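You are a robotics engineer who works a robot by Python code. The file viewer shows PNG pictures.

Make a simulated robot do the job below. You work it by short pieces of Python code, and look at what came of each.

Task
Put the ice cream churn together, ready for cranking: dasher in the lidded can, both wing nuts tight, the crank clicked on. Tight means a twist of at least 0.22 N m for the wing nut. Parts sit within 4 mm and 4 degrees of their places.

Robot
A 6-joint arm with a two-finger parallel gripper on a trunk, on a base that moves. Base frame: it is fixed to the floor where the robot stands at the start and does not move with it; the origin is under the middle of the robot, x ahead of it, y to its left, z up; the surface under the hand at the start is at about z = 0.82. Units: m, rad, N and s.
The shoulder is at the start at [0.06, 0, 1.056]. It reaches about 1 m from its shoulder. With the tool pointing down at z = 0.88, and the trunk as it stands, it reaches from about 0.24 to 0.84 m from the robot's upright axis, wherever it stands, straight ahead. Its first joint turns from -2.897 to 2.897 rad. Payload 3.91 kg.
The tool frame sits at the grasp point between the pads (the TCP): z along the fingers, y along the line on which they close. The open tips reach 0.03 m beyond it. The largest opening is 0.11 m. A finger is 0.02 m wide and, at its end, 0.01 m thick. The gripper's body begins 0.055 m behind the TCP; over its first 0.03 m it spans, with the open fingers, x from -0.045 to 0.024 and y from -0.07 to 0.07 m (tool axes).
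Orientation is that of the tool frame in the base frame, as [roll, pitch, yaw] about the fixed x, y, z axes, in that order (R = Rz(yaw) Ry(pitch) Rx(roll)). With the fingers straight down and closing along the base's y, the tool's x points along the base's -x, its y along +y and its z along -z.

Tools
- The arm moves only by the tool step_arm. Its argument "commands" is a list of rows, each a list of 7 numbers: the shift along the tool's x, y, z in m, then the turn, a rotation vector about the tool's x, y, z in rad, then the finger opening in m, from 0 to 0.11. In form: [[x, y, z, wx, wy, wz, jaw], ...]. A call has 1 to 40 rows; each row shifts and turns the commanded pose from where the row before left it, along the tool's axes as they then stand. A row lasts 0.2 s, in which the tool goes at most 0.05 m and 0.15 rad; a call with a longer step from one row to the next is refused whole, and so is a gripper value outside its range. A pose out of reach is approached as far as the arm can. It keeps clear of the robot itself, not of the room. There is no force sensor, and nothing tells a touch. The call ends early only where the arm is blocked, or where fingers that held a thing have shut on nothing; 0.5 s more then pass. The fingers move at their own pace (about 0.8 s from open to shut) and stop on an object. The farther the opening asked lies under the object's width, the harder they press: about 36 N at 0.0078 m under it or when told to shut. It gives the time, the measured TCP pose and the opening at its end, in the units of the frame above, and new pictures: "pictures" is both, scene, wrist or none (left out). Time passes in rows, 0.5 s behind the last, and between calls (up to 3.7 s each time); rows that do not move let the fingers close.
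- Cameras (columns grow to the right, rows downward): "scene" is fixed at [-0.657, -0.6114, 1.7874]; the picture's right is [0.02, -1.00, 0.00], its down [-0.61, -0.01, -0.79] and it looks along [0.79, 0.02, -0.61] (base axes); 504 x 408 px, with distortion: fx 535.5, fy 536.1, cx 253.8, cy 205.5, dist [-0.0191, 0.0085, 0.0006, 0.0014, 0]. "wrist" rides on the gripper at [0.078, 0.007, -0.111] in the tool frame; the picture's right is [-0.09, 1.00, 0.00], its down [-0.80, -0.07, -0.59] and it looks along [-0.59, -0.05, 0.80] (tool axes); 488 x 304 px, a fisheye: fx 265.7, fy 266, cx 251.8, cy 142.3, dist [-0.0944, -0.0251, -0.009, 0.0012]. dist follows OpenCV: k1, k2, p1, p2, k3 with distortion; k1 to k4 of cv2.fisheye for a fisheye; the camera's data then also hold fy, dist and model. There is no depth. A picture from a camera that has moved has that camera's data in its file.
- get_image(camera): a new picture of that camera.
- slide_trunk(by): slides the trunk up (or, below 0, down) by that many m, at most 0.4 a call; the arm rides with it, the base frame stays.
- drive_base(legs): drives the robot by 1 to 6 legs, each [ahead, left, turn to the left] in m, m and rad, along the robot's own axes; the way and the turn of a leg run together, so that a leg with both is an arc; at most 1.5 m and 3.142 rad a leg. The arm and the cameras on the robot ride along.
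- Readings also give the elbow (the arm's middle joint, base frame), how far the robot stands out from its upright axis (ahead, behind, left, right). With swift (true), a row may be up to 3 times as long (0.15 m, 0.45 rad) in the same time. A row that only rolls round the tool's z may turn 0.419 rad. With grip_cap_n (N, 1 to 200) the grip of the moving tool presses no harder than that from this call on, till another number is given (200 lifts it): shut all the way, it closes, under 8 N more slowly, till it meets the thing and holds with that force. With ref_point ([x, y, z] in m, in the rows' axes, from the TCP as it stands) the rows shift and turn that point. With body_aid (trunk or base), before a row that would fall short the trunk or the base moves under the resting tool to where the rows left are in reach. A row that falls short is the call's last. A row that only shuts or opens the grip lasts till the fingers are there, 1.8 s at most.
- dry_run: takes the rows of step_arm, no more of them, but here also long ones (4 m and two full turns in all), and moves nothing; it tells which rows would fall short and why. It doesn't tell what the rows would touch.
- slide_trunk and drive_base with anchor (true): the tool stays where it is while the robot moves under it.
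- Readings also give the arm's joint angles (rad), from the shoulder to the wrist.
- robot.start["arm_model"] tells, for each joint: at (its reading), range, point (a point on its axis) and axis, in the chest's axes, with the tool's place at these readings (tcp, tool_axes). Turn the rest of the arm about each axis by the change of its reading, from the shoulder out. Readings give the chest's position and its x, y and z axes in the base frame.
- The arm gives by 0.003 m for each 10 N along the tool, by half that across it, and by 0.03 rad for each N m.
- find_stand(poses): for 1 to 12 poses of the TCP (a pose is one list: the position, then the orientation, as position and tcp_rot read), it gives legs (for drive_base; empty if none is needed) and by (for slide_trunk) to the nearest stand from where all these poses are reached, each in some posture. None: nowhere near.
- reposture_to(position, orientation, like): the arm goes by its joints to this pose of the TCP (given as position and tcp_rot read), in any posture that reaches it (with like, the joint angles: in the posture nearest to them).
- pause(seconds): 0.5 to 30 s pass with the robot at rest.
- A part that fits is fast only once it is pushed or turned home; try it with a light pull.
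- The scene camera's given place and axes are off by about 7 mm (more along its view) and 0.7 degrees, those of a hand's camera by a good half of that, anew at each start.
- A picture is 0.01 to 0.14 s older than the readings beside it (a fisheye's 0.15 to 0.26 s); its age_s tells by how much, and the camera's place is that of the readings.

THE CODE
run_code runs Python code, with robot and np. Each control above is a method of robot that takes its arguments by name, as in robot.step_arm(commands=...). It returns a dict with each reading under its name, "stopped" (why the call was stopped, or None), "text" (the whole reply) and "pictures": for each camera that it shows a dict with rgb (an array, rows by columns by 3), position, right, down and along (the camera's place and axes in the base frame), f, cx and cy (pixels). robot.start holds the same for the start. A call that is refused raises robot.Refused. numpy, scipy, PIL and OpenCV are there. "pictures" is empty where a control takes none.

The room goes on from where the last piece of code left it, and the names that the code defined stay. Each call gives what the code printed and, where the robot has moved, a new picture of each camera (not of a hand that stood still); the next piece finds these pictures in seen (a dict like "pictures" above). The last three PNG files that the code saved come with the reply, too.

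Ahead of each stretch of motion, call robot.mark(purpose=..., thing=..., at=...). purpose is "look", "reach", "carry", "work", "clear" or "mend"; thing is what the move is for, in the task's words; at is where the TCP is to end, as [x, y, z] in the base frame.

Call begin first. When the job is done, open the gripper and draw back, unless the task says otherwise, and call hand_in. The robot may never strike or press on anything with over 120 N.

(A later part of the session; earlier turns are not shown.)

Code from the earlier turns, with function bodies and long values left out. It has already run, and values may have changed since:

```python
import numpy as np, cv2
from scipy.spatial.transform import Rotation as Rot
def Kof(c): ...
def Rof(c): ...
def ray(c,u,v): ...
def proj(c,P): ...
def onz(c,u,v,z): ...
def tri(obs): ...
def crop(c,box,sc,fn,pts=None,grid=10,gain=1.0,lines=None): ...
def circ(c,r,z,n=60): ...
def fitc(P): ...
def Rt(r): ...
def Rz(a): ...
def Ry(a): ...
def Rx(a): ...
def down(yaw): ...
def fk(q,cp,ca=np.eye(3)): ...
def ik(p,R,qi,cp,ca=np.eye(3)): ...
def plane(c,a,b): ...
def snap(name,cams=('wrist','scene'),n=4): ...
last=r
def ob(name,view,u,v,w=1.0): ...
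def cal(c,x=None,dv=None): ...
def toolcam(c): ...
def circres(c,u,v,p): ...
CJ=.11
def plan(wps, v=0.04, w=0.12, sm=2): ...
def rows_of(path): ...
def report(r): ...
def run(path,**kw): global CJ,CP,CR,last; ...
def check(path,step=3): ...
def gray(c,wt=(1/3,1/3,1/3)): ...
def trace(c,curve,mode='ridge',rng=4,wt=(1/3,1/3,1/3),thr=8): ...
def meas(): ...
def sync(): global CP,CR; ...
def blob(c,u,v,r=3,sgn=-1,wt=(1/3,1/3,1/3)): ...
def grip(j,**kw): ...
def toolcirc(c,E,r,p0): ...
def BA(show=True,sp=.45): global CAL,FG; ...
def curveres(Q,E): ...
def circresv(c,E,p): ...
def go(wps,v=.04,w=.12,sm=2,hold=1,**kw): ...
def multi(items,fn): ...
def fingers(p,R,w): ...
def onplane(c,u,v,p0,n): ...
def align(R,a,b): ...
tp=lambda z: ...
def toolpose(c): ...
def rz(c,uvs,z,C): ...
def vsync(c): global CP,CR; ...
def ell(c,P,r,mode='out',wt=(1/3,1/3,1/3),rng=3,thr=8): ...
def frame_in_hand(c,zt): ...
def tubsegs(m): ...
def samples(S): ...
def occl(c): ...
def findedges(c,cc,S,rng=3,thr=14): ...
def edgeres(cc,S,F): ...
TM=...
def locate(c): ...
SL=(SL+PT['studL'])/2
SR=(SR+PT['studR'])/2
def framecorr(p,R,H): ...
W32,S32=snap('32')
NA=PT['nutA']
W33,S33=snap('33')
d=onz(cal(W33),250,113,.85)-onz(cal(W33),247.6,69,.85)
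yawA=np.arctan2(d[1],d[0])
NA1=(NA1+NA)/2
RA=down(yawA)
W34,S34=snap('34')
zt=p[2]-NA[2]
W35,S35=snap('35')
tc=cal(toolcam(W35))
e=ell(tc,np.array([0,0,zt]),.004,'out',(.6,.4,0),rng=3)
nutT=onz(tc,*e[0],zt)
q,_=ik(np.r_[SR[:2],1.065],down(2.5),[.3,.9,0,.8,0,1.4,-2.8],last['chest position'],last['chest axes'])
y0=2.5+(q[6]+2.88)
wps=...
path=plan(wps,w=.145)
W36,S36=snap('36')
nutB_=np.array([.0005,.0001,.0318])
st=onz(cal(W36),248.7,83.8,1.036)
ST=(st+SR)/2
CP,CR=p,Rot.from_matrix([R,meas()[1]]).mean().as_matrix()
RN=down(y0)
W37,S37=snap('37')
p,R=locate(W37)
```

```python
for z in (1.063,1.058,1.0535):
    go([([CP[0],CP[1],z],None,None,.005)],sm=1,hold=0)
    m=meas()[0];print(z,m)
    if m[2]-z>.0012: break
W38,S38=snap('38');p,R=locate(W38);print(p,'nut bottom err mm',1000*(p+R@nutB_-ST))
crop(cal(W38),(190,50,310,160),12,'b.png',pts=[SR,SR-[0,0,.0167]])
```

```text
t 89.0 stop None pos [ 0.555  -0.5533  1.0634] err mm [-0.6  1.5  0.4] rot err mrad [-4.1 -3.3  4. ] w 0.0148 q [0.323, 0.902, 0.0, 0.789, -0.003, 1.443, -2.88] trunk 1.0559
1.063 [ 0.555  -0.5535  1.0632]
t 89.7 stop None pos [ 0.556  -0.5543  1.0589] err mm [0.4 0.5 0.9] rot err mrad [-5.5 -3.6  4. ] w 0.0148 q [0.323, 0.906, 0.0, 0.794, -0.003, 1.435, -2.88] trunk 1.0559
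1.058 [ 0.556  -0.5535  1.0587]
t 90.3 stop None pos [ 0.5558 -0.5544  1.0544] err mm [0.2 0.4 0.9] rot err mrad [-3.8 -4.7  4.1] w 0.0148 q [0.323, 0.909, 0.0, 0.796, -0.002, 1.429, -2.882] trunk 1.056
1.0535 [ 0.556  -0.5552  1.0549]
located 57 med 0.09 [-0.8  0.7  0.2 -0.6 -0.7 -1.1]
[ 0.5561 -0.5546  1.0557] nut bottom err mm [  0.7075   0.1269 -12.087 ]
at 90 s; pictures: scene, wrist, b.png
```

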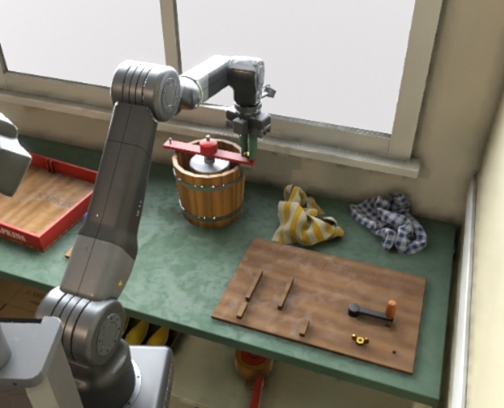

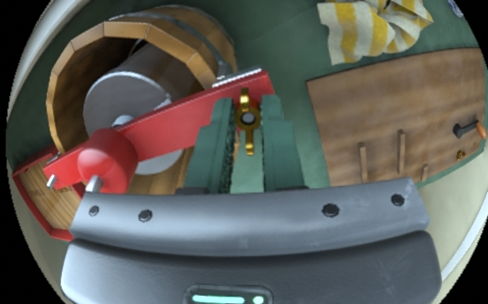

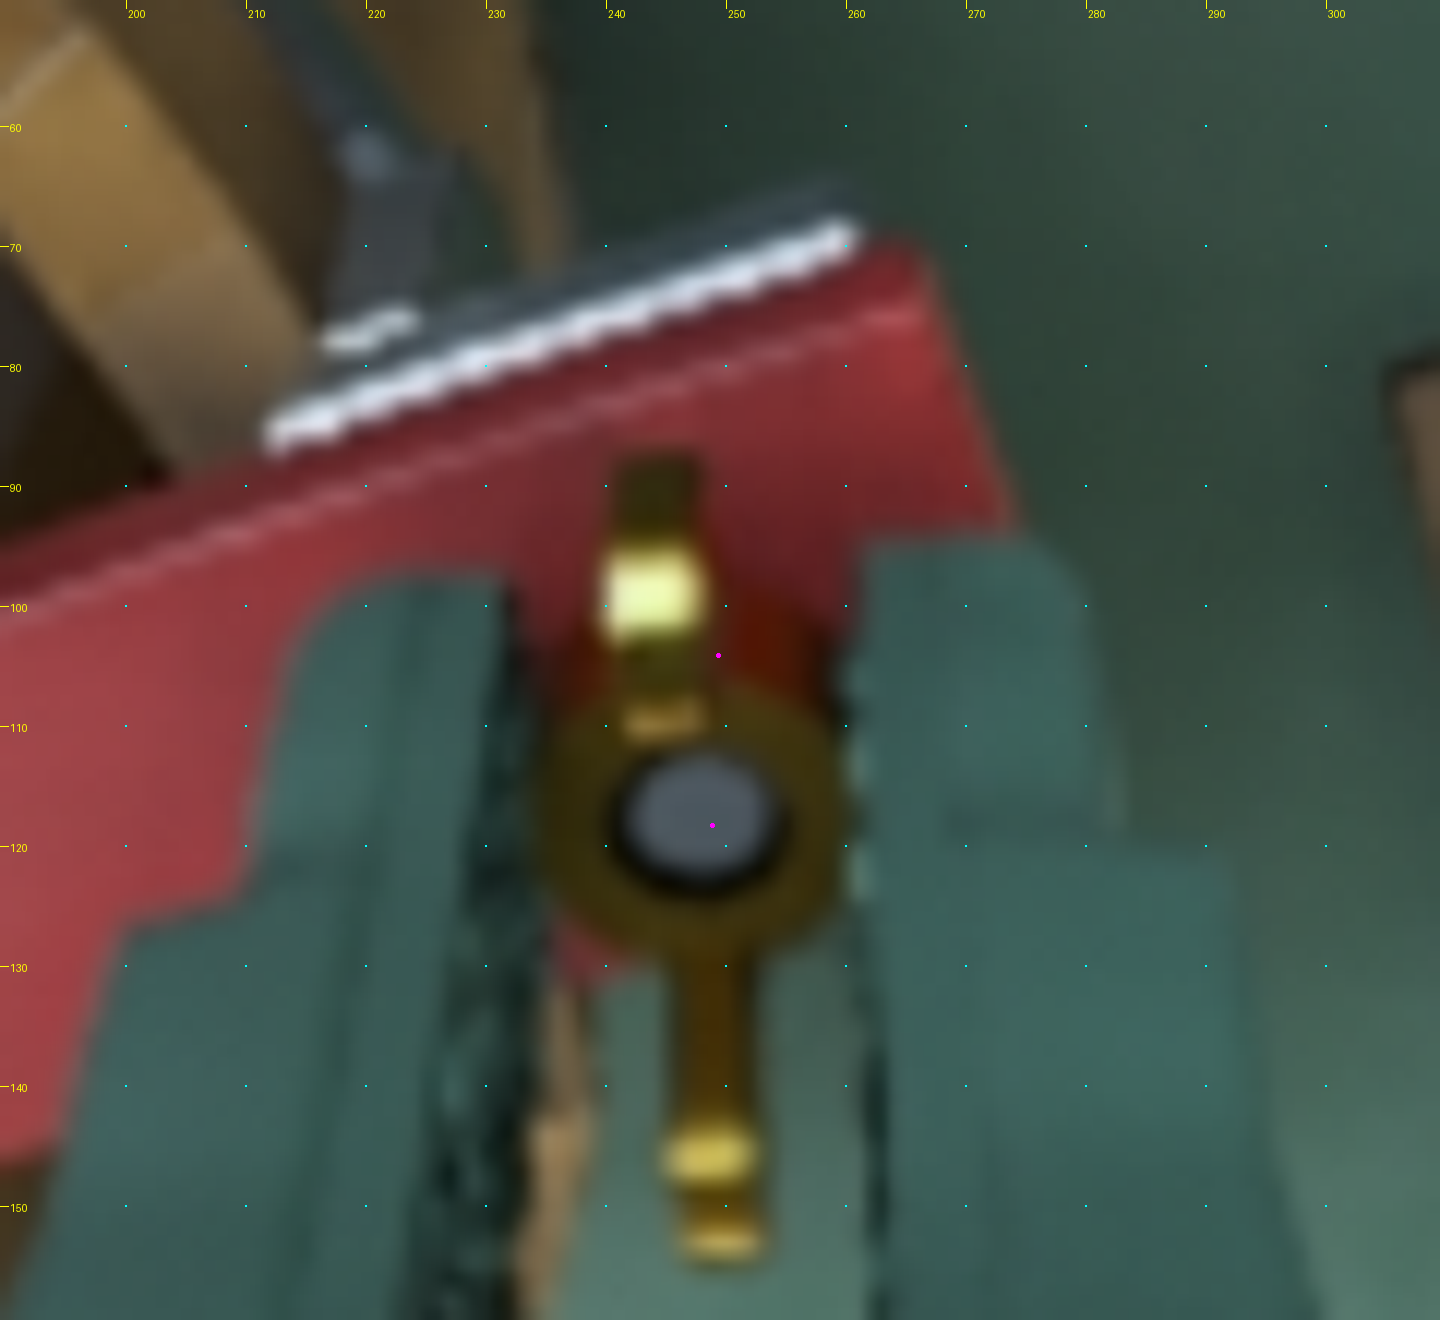

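```python
robot.mark(purpose="work",thing="wing nut",at=[float(SR[0]),float(SR[1]),1.051])
go([([CP[0],CP[1],1.0512],None,None,.005)],sm=0,hold=1)
W39,S39=snap('39');p,R=locate(W39);print(p,meas()[0],'nut bottom err mm',1000*(p+R@nutB_-ST))
crop(cal(W39),(210,70,290,160),14,'b.png',pts=[SR,SR-[0,0,.0167]],gain=1.4)
```

```text
t 90.8 stop None pos [ 0.5557 -0.5543  1.0544] err mm [0.1 0.5 3.2] rot err mrad [-5.2 -5.   2. ] w 0.0148 q [0.323, 0.911, 0.0, 0.796, -0.003, 1.428, -2.882] trunk 1.0561
located 56 med 0.08 [-0.1  0.2  0.6 -0.3  0.4  0.1]
[ 0.5558 -0.5553  1.0551] [ 0.5559 -0.5551  1.0549] nut bottom err mm [  0.3407  -0.6296 -12.7185]
at 91 s; pictures: scene, wrist, b.png
```

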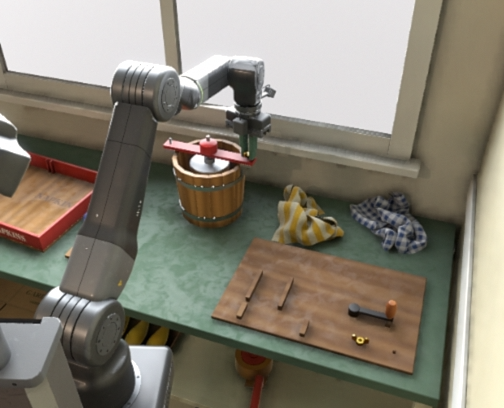

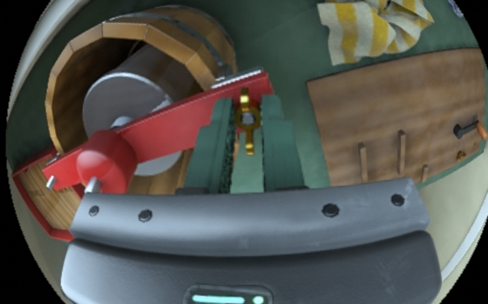

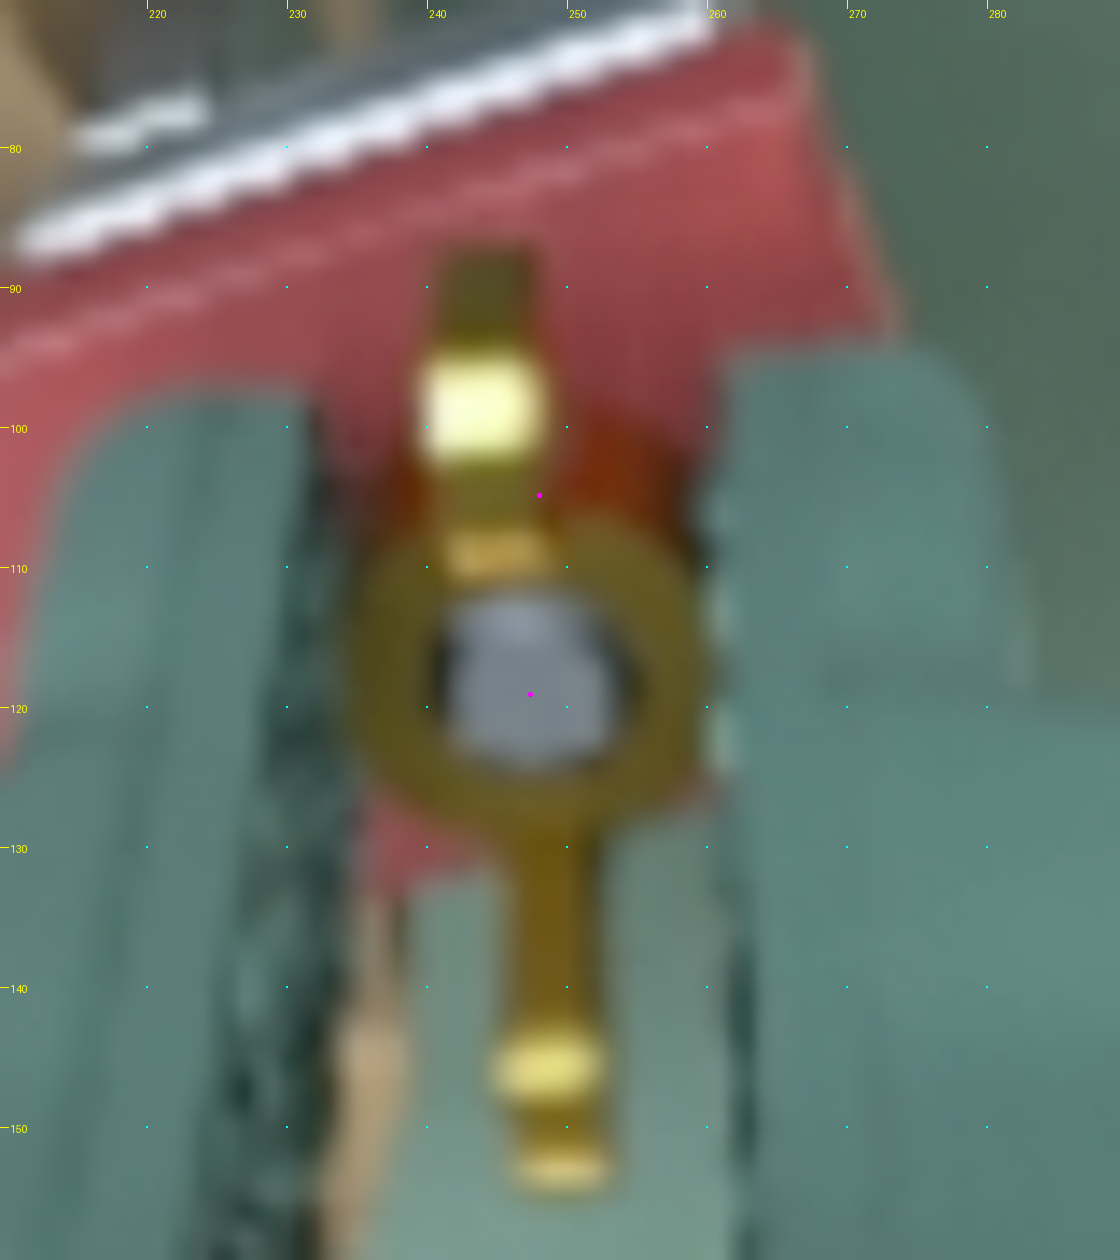

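```python
def roll(a,step=.32,hold=1,jaw=None,**kw):
    n=int(np.ceil(abs(a)/step));j=CJ if jaw is None else jaw
    path=[(CP,CR@Rz(a*(i+1)/n),j) for i in range(n)];path+=[path[-1]]*hold
    return run(path,**kw)
def rows_of(path):
    p,R=CP,CR;rows=[]
    for a,B,j in path:
        rows.append([round(float(x),7)+0. for x in(*(R.T@(a-p)),*Rot.from_matrix(R.T@B).as_rotvec(),min(max(j,0),.11))]);p,R=a,B
    return rows
NV=[40]
def nutlook(S,fn='b.png'):
    W,Sc=snap(str(NV[0]));NV[0]+=1;p,R=locate(W);m=meas()
    lag=lambda B:-1000*Rot.from_matrix(CR.T@B).as_rotvec()[2]
    print('view',NV[0]-1,'vis',p,'meas',m[0],'lag mrad vis %.1f meas %.1f'%(lag(R),lag(m[1])),'q7',last['joint angles'][6])
    if fn: crop(cal(W),(205,70,295,165),12,fn,pts=[S],gain=1.4)
    return W,Sc
roll(1.6,grip_cap_n=20)
W,Sc=nutlook(SR)
```

```text
t 92.3 stop None pos [ 0.5563 -0.5542  1.054 ] err mm [0.7 0.6 2.8] rot err mrad [-5.5 -7.8  1.1] w 0.0151 q [0.323, 0.909, 0.0, 0.798, -0.003, 1.424, -1.278] trunk 1.056
located 4 med 0.78 [ 0.  -1.1  0.   0.6  0.  -0.1]
view 40 vis [ 0.5568 -0.5559  1.0535] meas [ 0.5569 -0.5547  1.0541] lag mrad vis -0.2 meas 0.3 q7 -1.278
at 92 s; pictures: scene, wrist, b.png
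```

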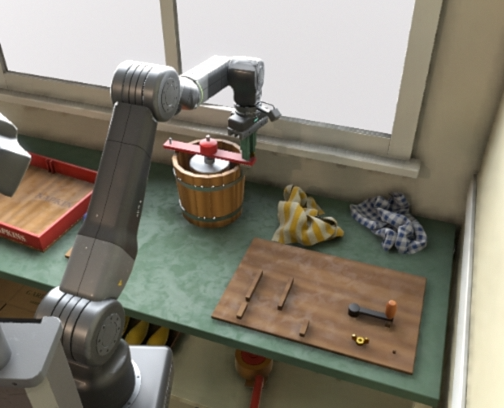

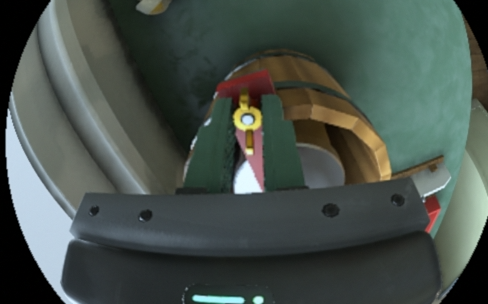

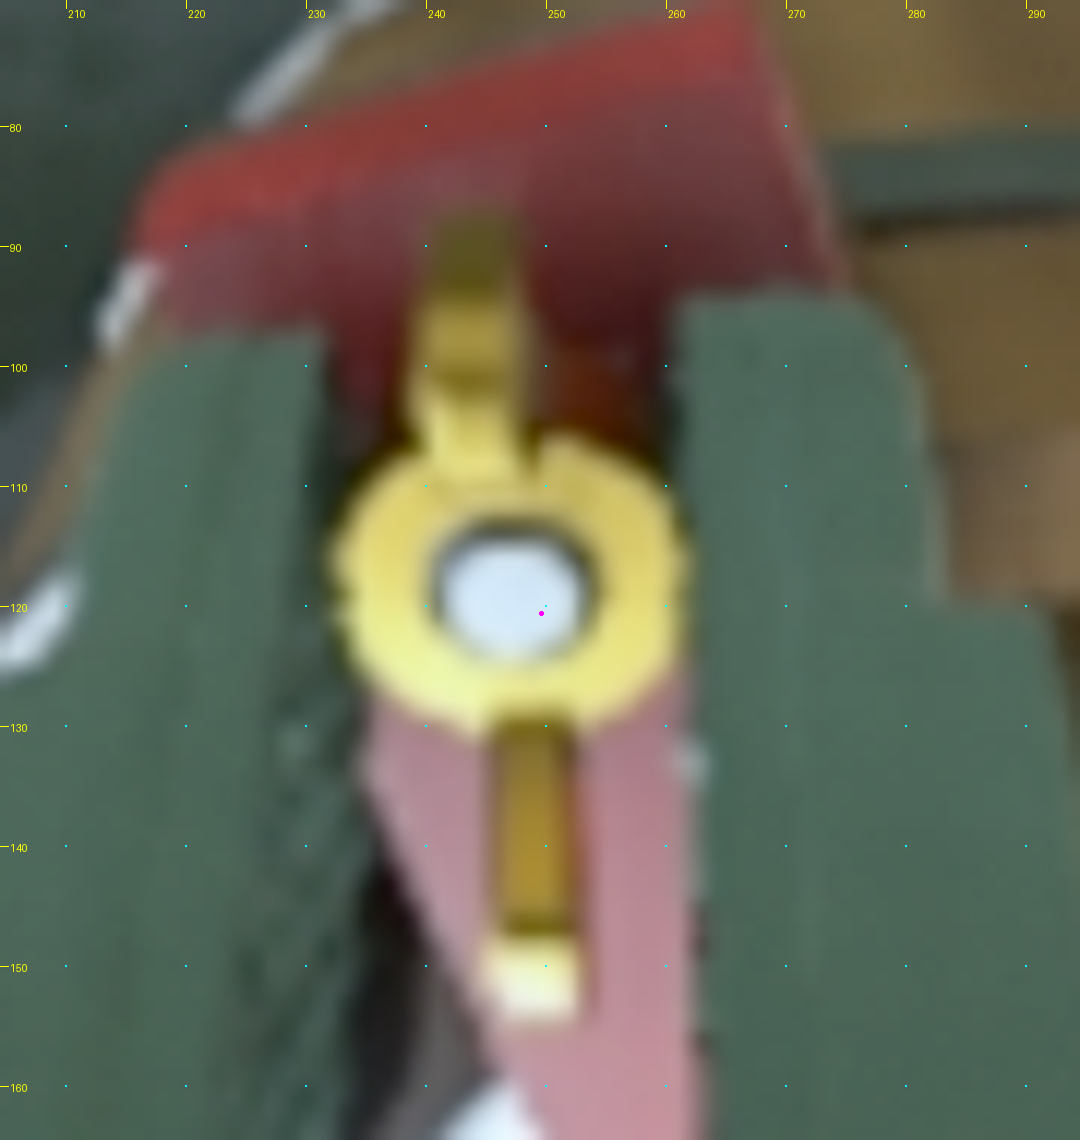

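```python
roll(2.1)
W,Sc=nutlook(SR)
```

```text
t 94.0 stop None pos [ 0.5557 -0.5562  1.0542] err mm [ 0.1 -1.4  3. ] rot err mrad [-4.4 -7.1  7.9] w 0.0151 q [0.325, 0.911, 0.0, 0.798, -0.002, 1.424, 0.812] trunk 1.056
located 18 med 0.83 [-2.7  0.4 -0.2  0.  -0.4 -0.4]
view 41 vis [ 0.5533 -0.5574  1.0547] meas [ 0.5557 -0.5563  1.0542] lag mrad vis 9.3 meas 8.3 q7 0.812
at 94 s; pictures: scene, wrist, b.png
```

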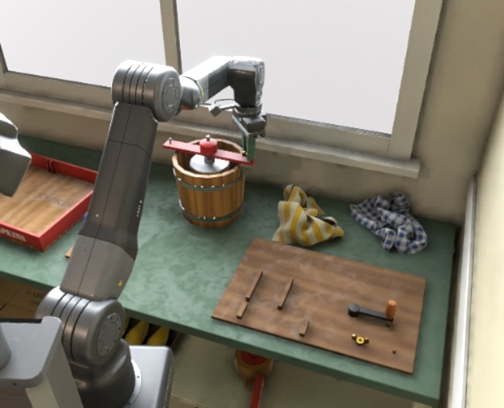

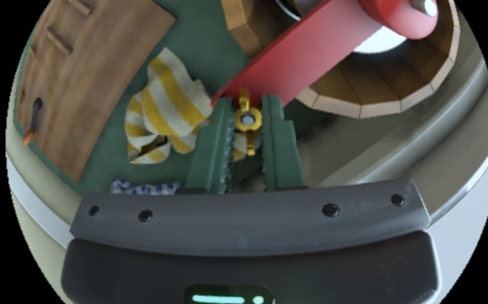

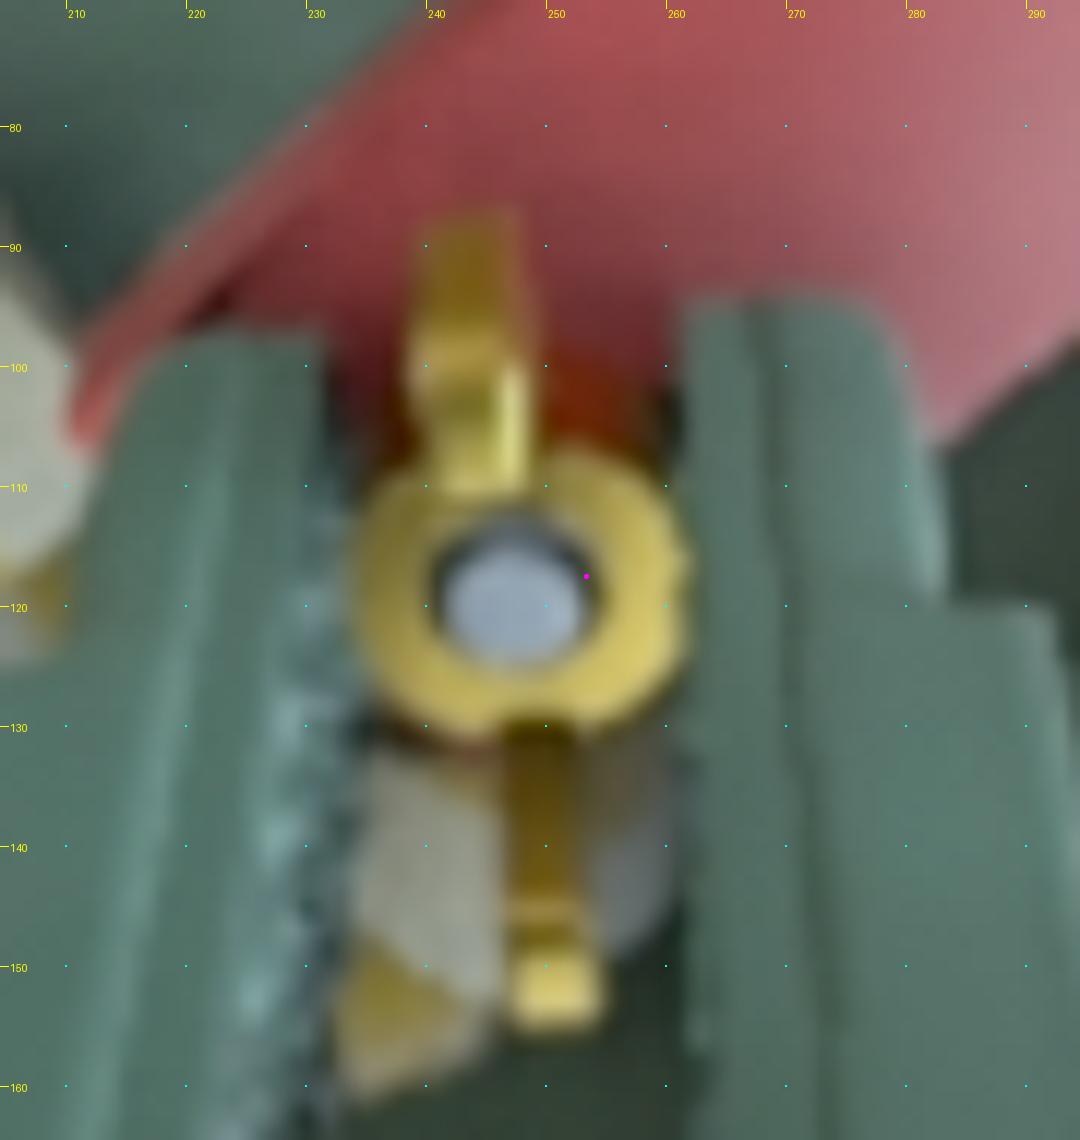

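```python
roll(.35,step=.18,hold=2)
W,Sc=nutlook(SR)
crop(cal(W),(50,0,488,200),3,'a.png',lines=list(tubsegs(TM)),pts=[SL,SR],grid=0)
```

```text
t 94.9 stop None pos [ 0.5557 -0.5561  1.0541] err mm [ 0.1 -1.3  2.9] rot err mrad [-9.8 -3.4  1.9] w 0.0151 q [0.323, 0.911, 0.0, 0.798, -0.007, 1.424, 1.171] trunk 1.056
located 35 med 0.26 [-1.1 -1.  -1.2  0.8 -0.  -0.6]
view 42 vis [ 0.5546 -0.5545  1.0537] meas [ 0.5556 -0.5562  1.0538] lag mrad vis 3.2 meas 2.1 q7 1.171
at 95 s; pictures: scene, wrist, b.png, a.png
```

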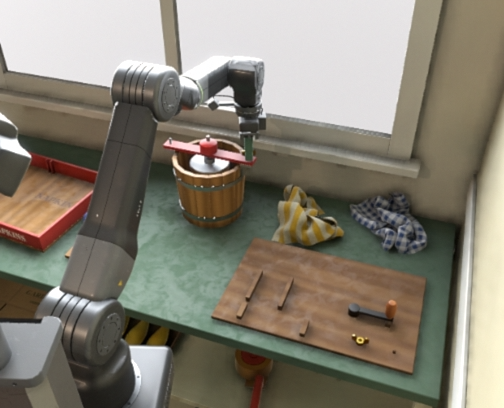

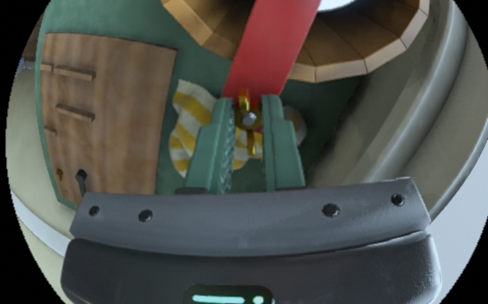

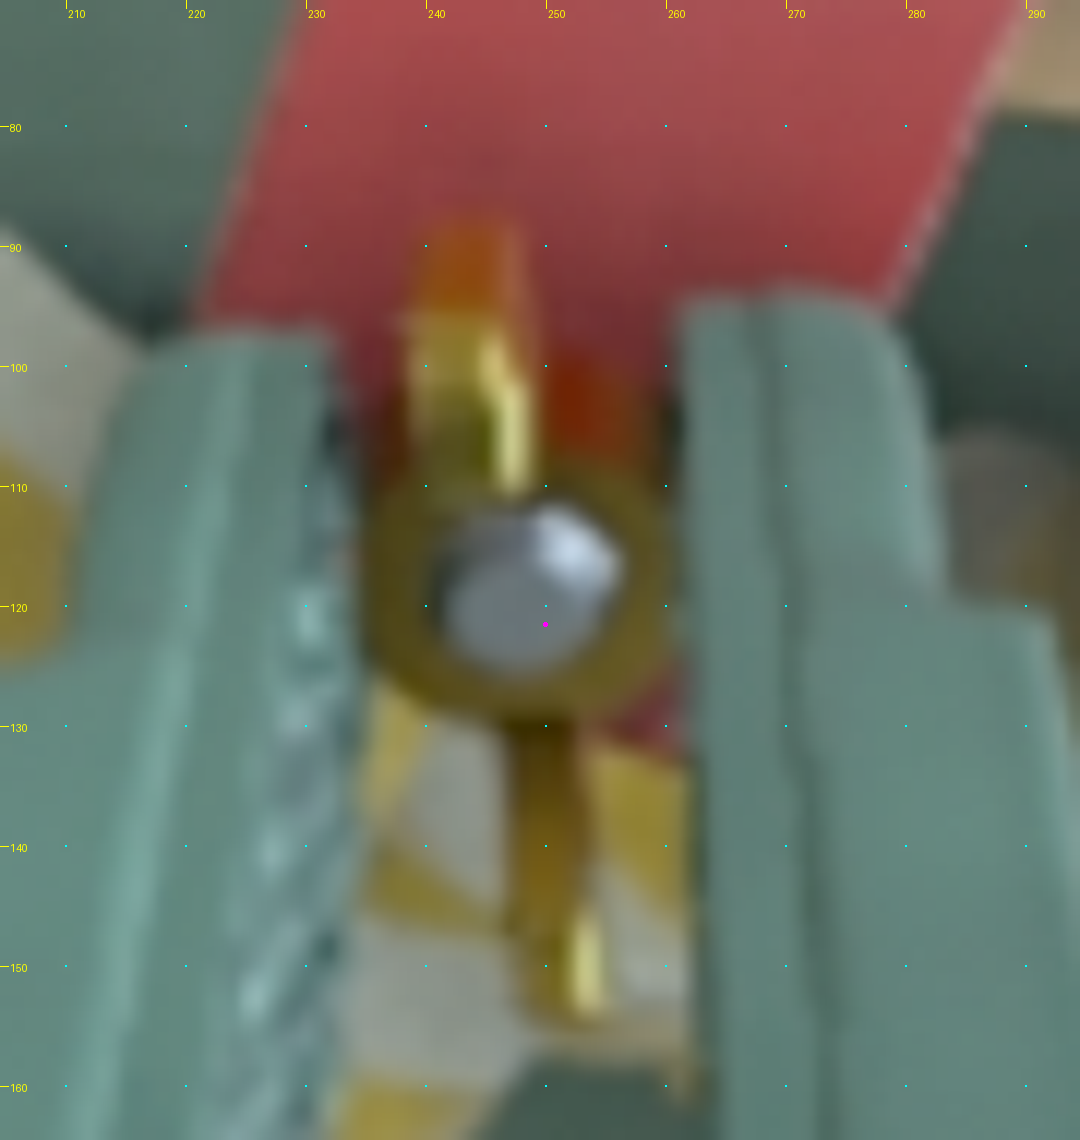

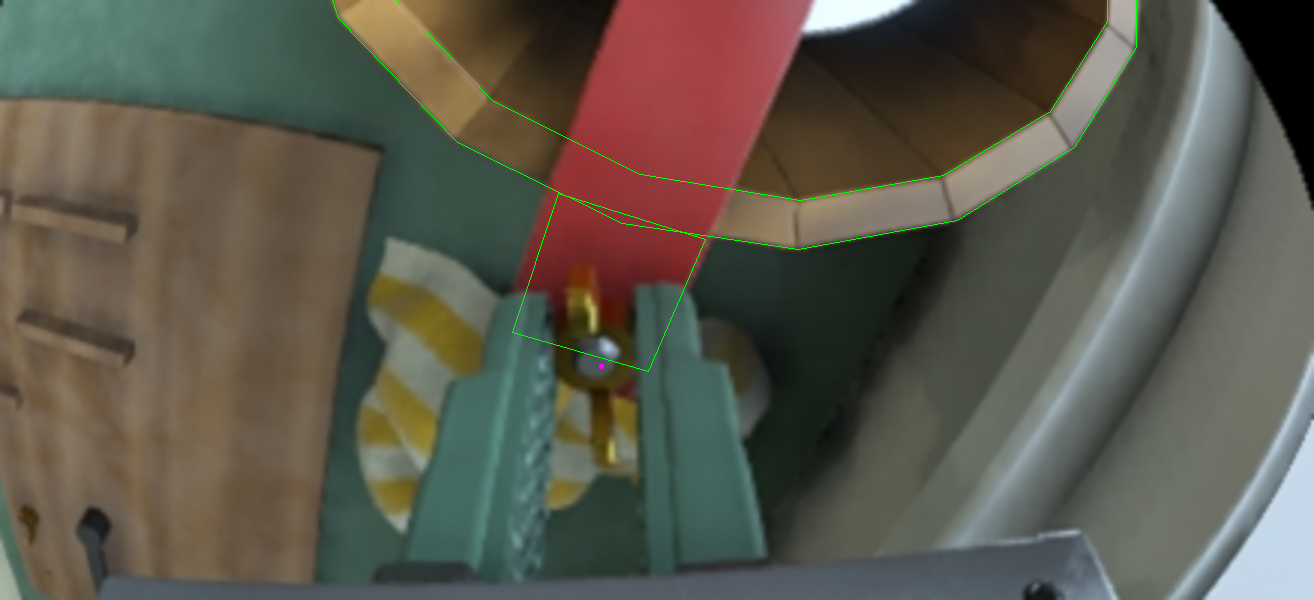

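```python
roll(1.77,hold=2)
W,Sc=nutlook(SR)
crop(cal(W),(0,0,488,200),3,'a.png',lines=list(tubsegs(TM)),pts=[SL,SR],grid=0)
```

```text
t 96.6 stop None pos [ 0.556  -0.5542  1.0525] err mm [0.4 0.6 1.3] rot err mrad [-7.4  1.9  3.9] w 0.0151 q [0.323, 0.915, 0.0, 0.794, -0.005, 1.431, 2.939] trunk 1.056
located 51 med 0.14 [ 0.9  2.5  0.8 -0.9  3.5 -0.4]
view 43 vis [ 0.5538 -0.5544  1.0542] meas [ 0.5563 -0.554   1.0529] lag mrad vis 3.9 meas 2.9 q7 2.939
at 97 s; pictures: scene, wrist, b.png, a.png
```

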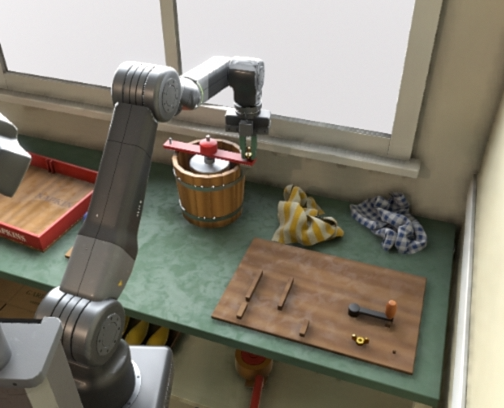

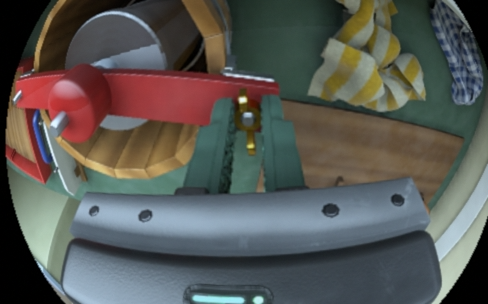

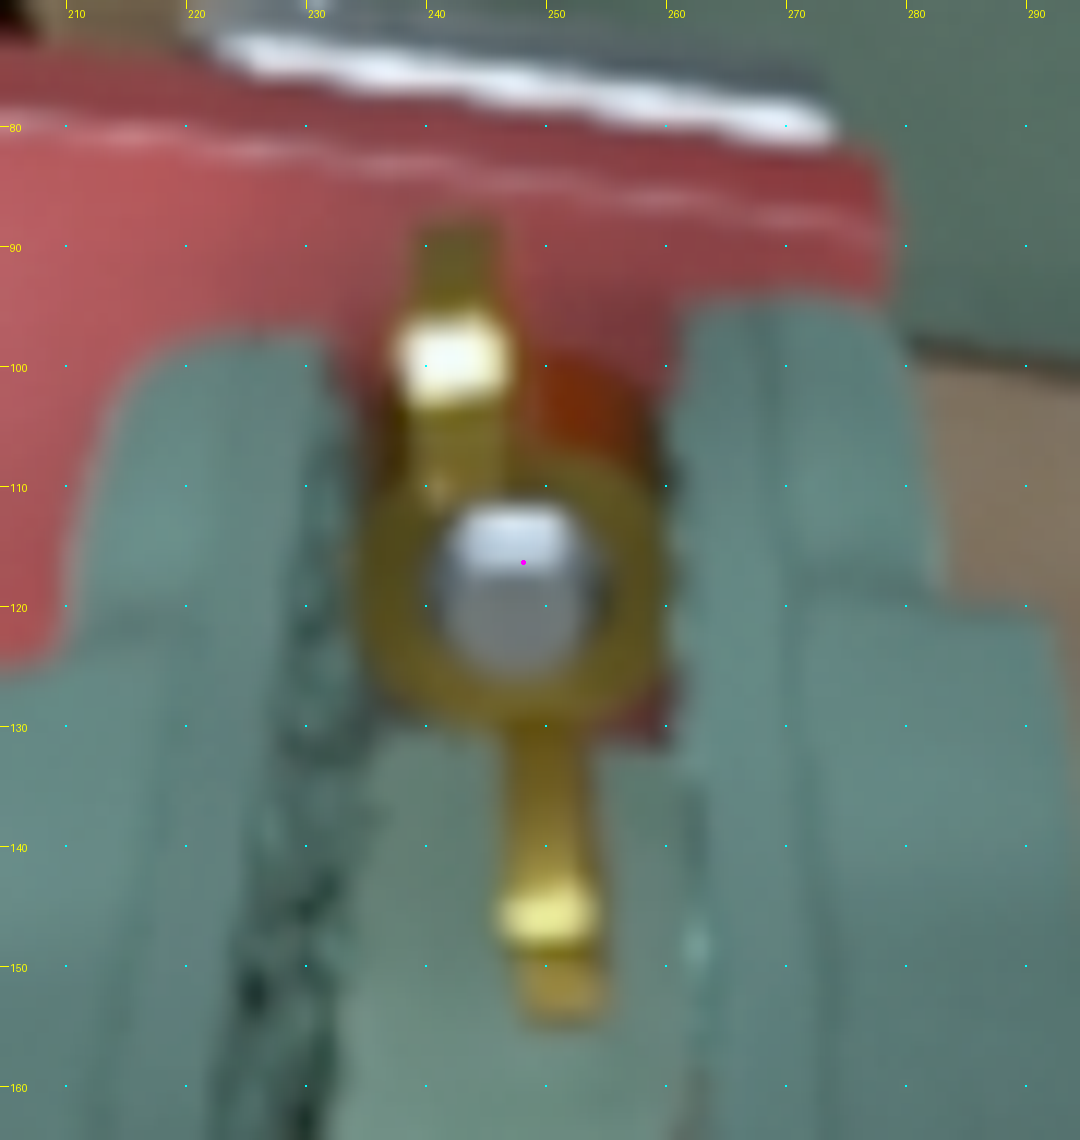

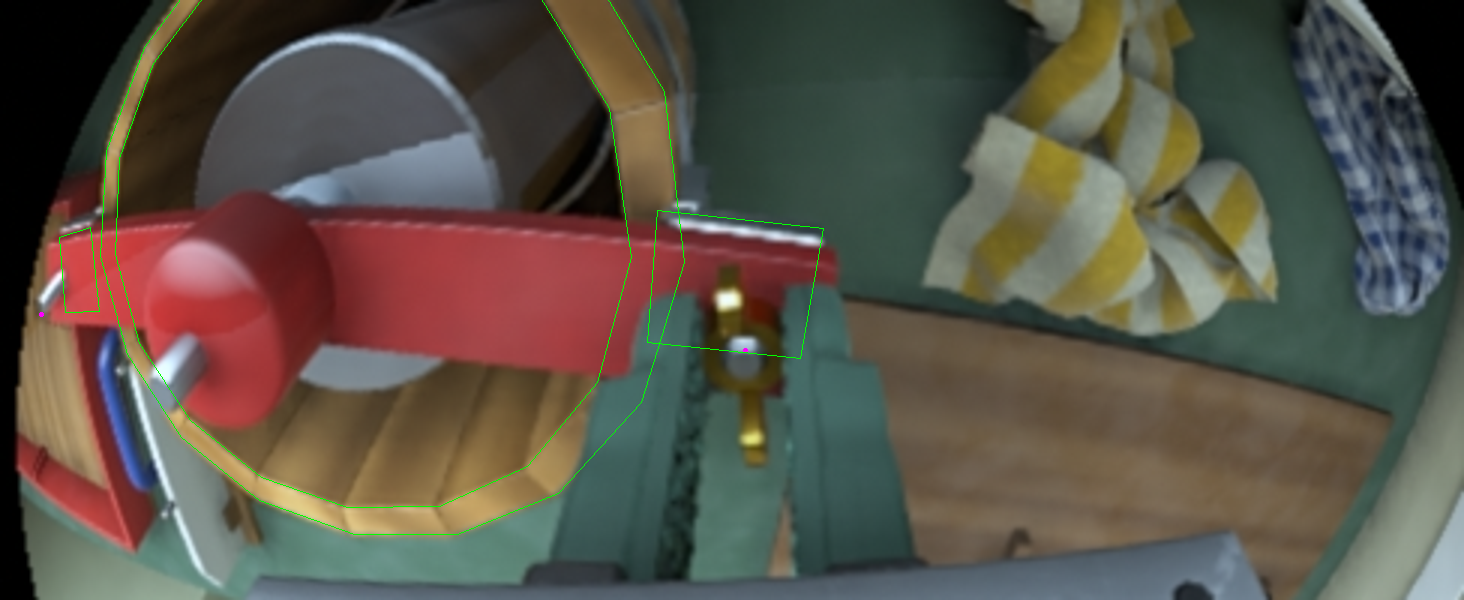

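```python
def shift(A,B,box):
    x0,y0,x1,y1=box;a=gray(A)[y0:y1,x0:x1].astype(np.float32);b=gray(B)[y0:y1,x0:x1].astype(np.float32)
    M=np.eye(2,3,dtype=np.float32);cc,M=cv2.findTransformECC(a,b,M,cv2.MOTION_TRANSLATION,(3,100,1e-5),None,1);return M[:,2],round(cc,3)
print('tub shift px',shift(S32,Sc,(175,170,245,228)),shift(S32,Sc,(160,134,185,156)))
run([(CP,CR,.054)]+[(CP,CR@Rz(-(np.pi+.05)*(i+1)/8),.054) for i in range(8)]+[(CP,CR@Rz(-(np.pi+.05)),.03)])
W,Sc=nutlook(SR)
```

```text
tub shift px (array([-0.0382, -0.031 ], dtype=float32), 0.977) (array([0.046 , 0.0248], dtype=float32), 0.998)
t 100.5 stop None pos [ 0.5565 -0.5541  1.0515] err mm [0.9 0.7 0.3] rot err mrad [-5.4  3.4  0.3] w 0.03 q [0.321, 0.915, 0.0, 0.798, -0.005, 1.428, -0.248] trunk 1.0559
located 52 med 0.15 [ 0.1 -0.6 -0.9  0.5  0.5 -0.2]
view 44 vis [ 0.5557 -0.5547  1.0528] meas [ 0.5565 -0.5547  1.0519] lag mrad vis 1.1 meas 0.6 q7 -0.248
at 101 s; pictures: scene, wrist, b.png
```

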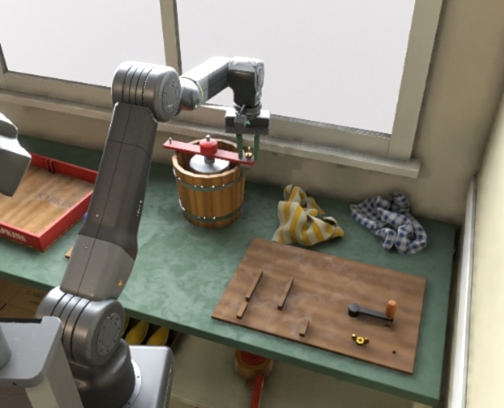

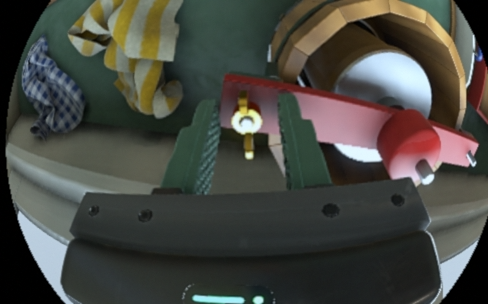

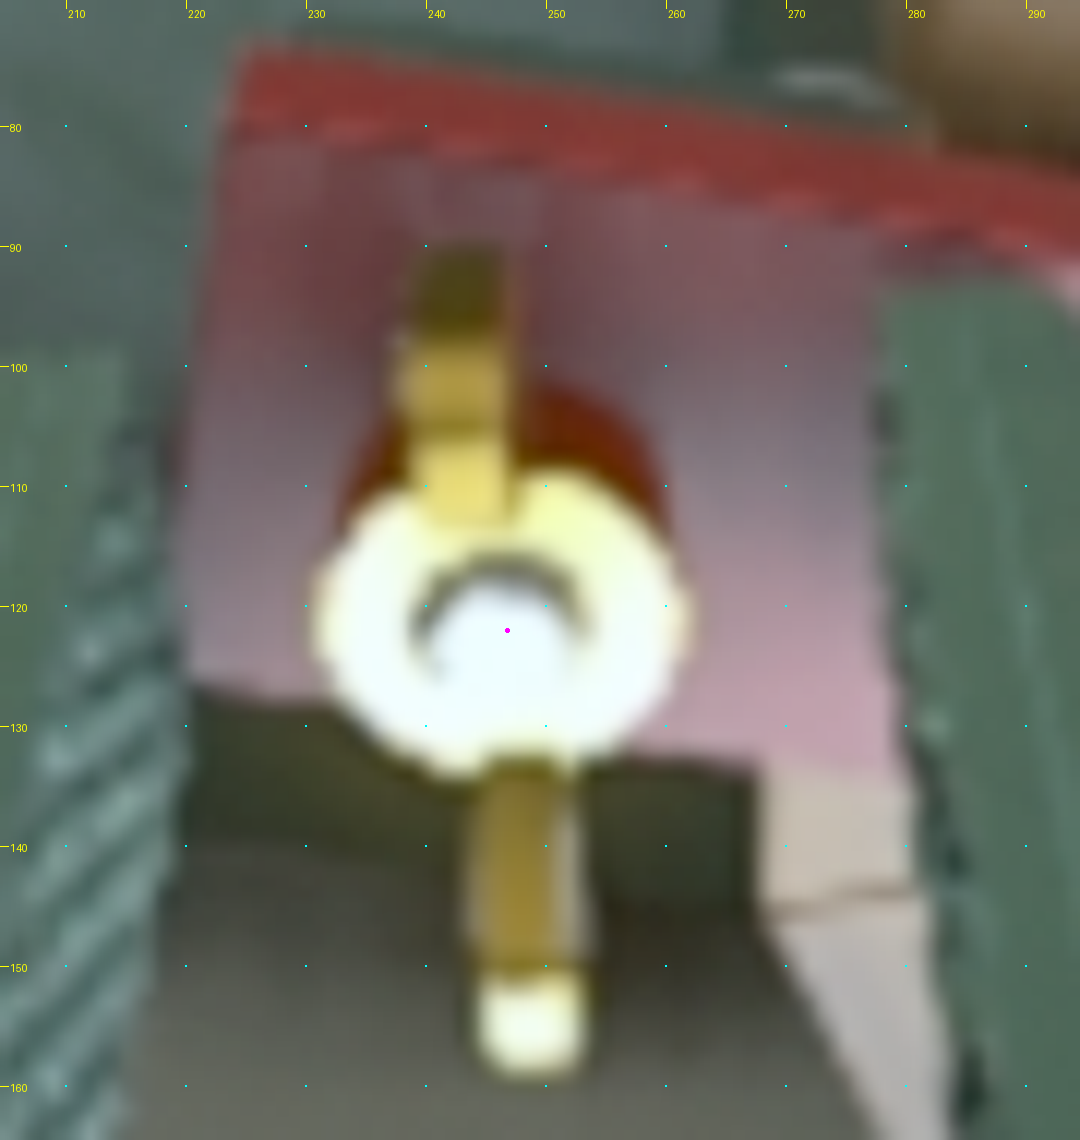

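```python
run([(CP,CR,.004)]+[(CP,CR@Rz(.3*(i+1)),.004) for i in range(4)]+[(CP,CR@Rz(1.2),.004)]*2)
W,Sc=nutlook(SR)
```

```text
t 103.1 stop None pos [ 0.556  -0.5545  1.0507] err mm [ 0.4  0.3 -0.5] rot err mrad [-5.  -0.9  0.3] w 0.0149 q [0.321, 0.913, 0.0, 0.803, -0.003, 1.422, 0.953] trunk 1.0559
located 43 med 0.20 [ 0.8 -1.4  0.1  0.2  0.3  0.2]
view 45 vis [ 0.5553 -0.5536  1.0504] meas [ 0.5553 -0.5547  1.0511] lag mrad vis -1.9 meas -0.8 q7 0.953
at 103 s; pictures: scene, wrist, b.png
```

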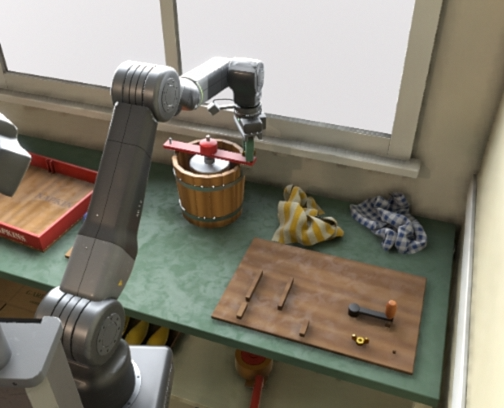

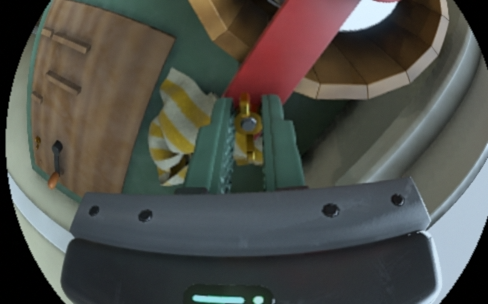

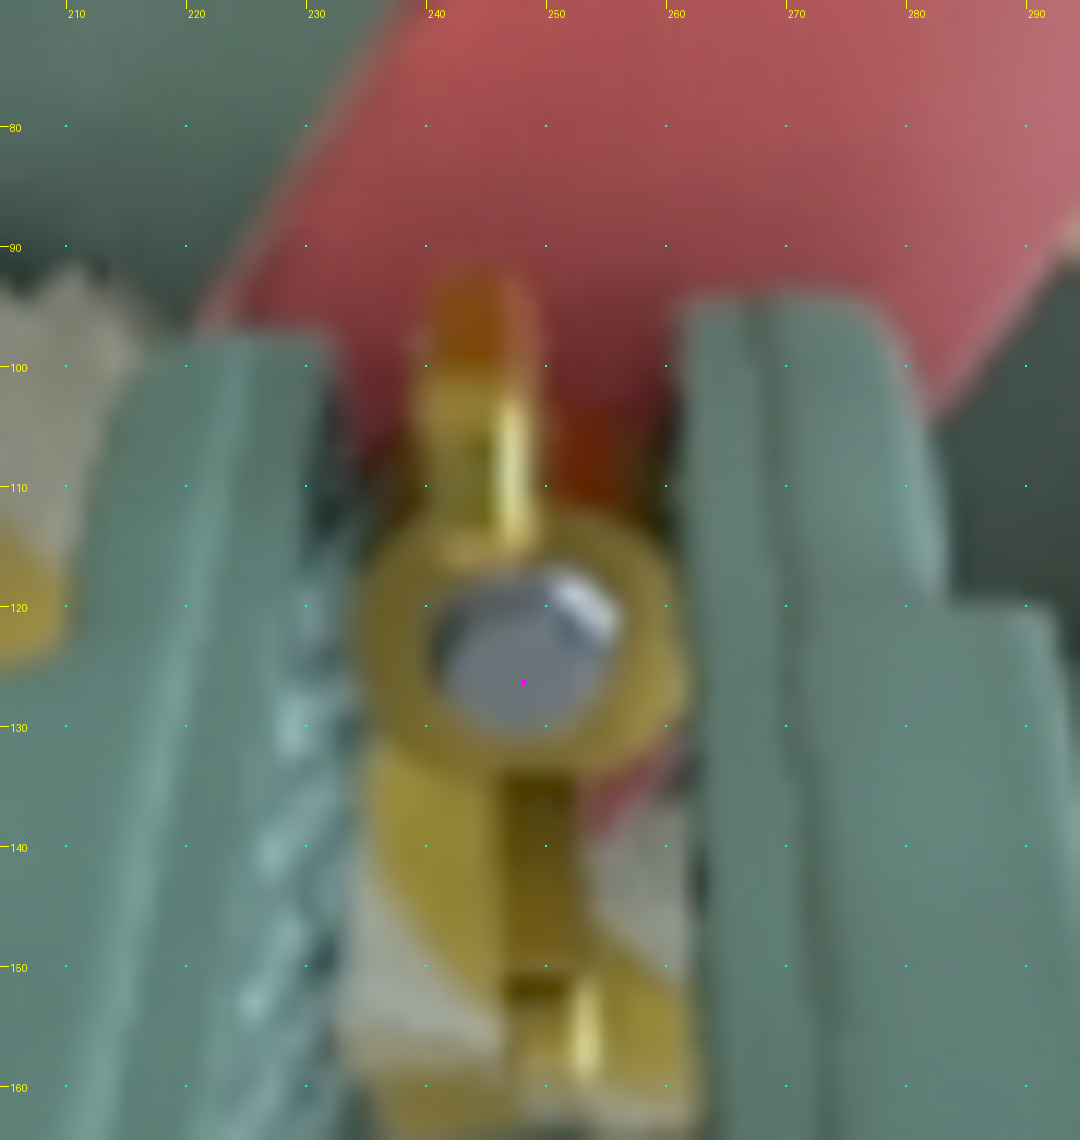

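```python
roll(.9,hold=2)
W,Sc=nutlook(SR)
```

```text
t 104.2 stop None pos [ 0.5576 -0.5543  1.0503] err mm [ 2.   0.5 -0.9] rot err mrad [-3.7 -5.4 -2.7] w 0.0149 q [0.323, 0.911, 0.0, 0.805, -0.002, 1.417, 1.854] trunk 1.057
located 40 med 0.19 [-0.5  0.7  0.1 -0.4 -0.2 -0.9]
view 46 vis [ 0.555  -0.5532  1.0505] meas [ 0.5567 -0.5536  1.0502] lag mrad vis -1.8 meas -2.9 q7 1.854
at 104 s; pictures: scene, wrist, b.png
```

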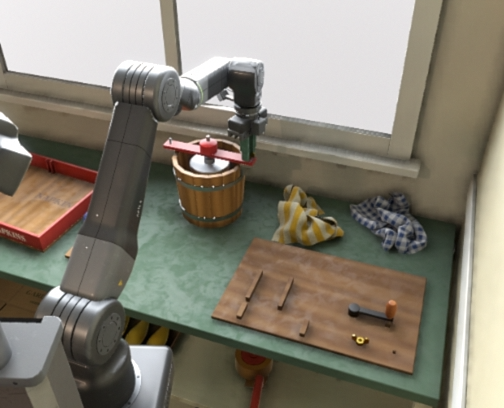

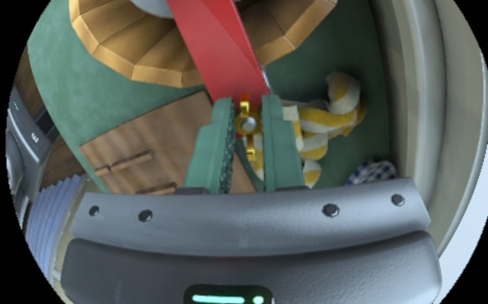

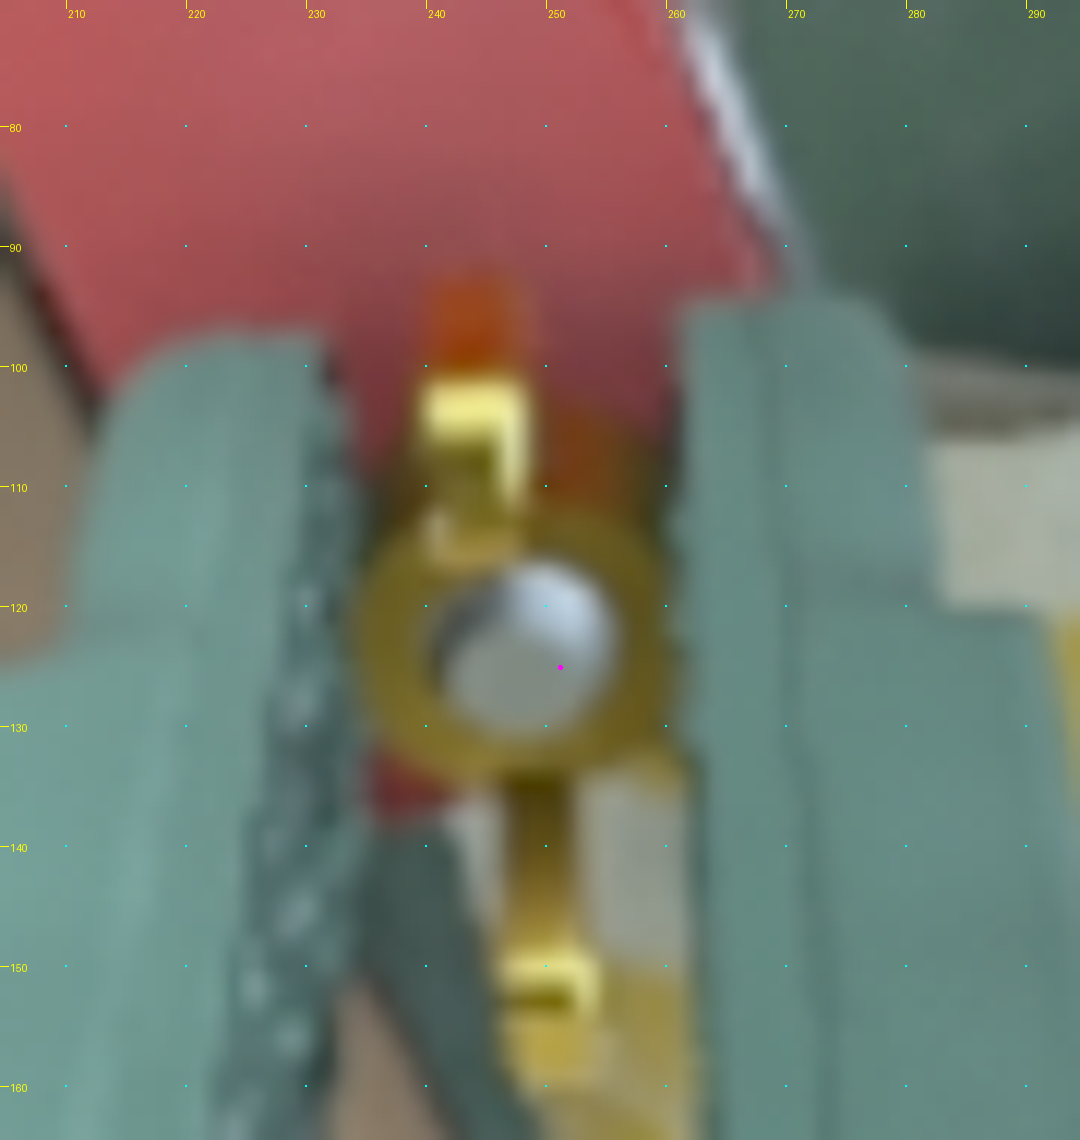

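```python
roll(1.08,step=.28,hold=2)
W,Sc=nutlook(SR)
print('tub shift px',shift(S32,Sc,(175,170,245,228)),shift(S32,Sc,(160,134,185,156)))
```

```text
t 105.5 stop None pos [ 0.5559 -0.5544  1.0503] err mm [ 0.3  0.4 -0.9] rot err mrad [-7.9 -2.1 -1.7] w 0.0149 q [0.321, 0.911, 0.0, 0.805, -0.007, 1.419, 2.936] trunk 1.057
located 51 med 0.17 [ 0.6 -0.1 -0.1 -0.6  3.6 -1.6]
view 47 vis [ 0.5558 -0.5548  1.051 ] meas [ 0.5559 -0.5542  1.0506] lag mrad vis -1.9 meas -3.4 q7 2.936
tub shift px (array([-0.0504,  0.091 ], dtype=float32), 0.967) (array([ 0.2412, -0.0609], dtype=float32), 0.993)
at 106 s; pictures: scene, wrist, b.png
```

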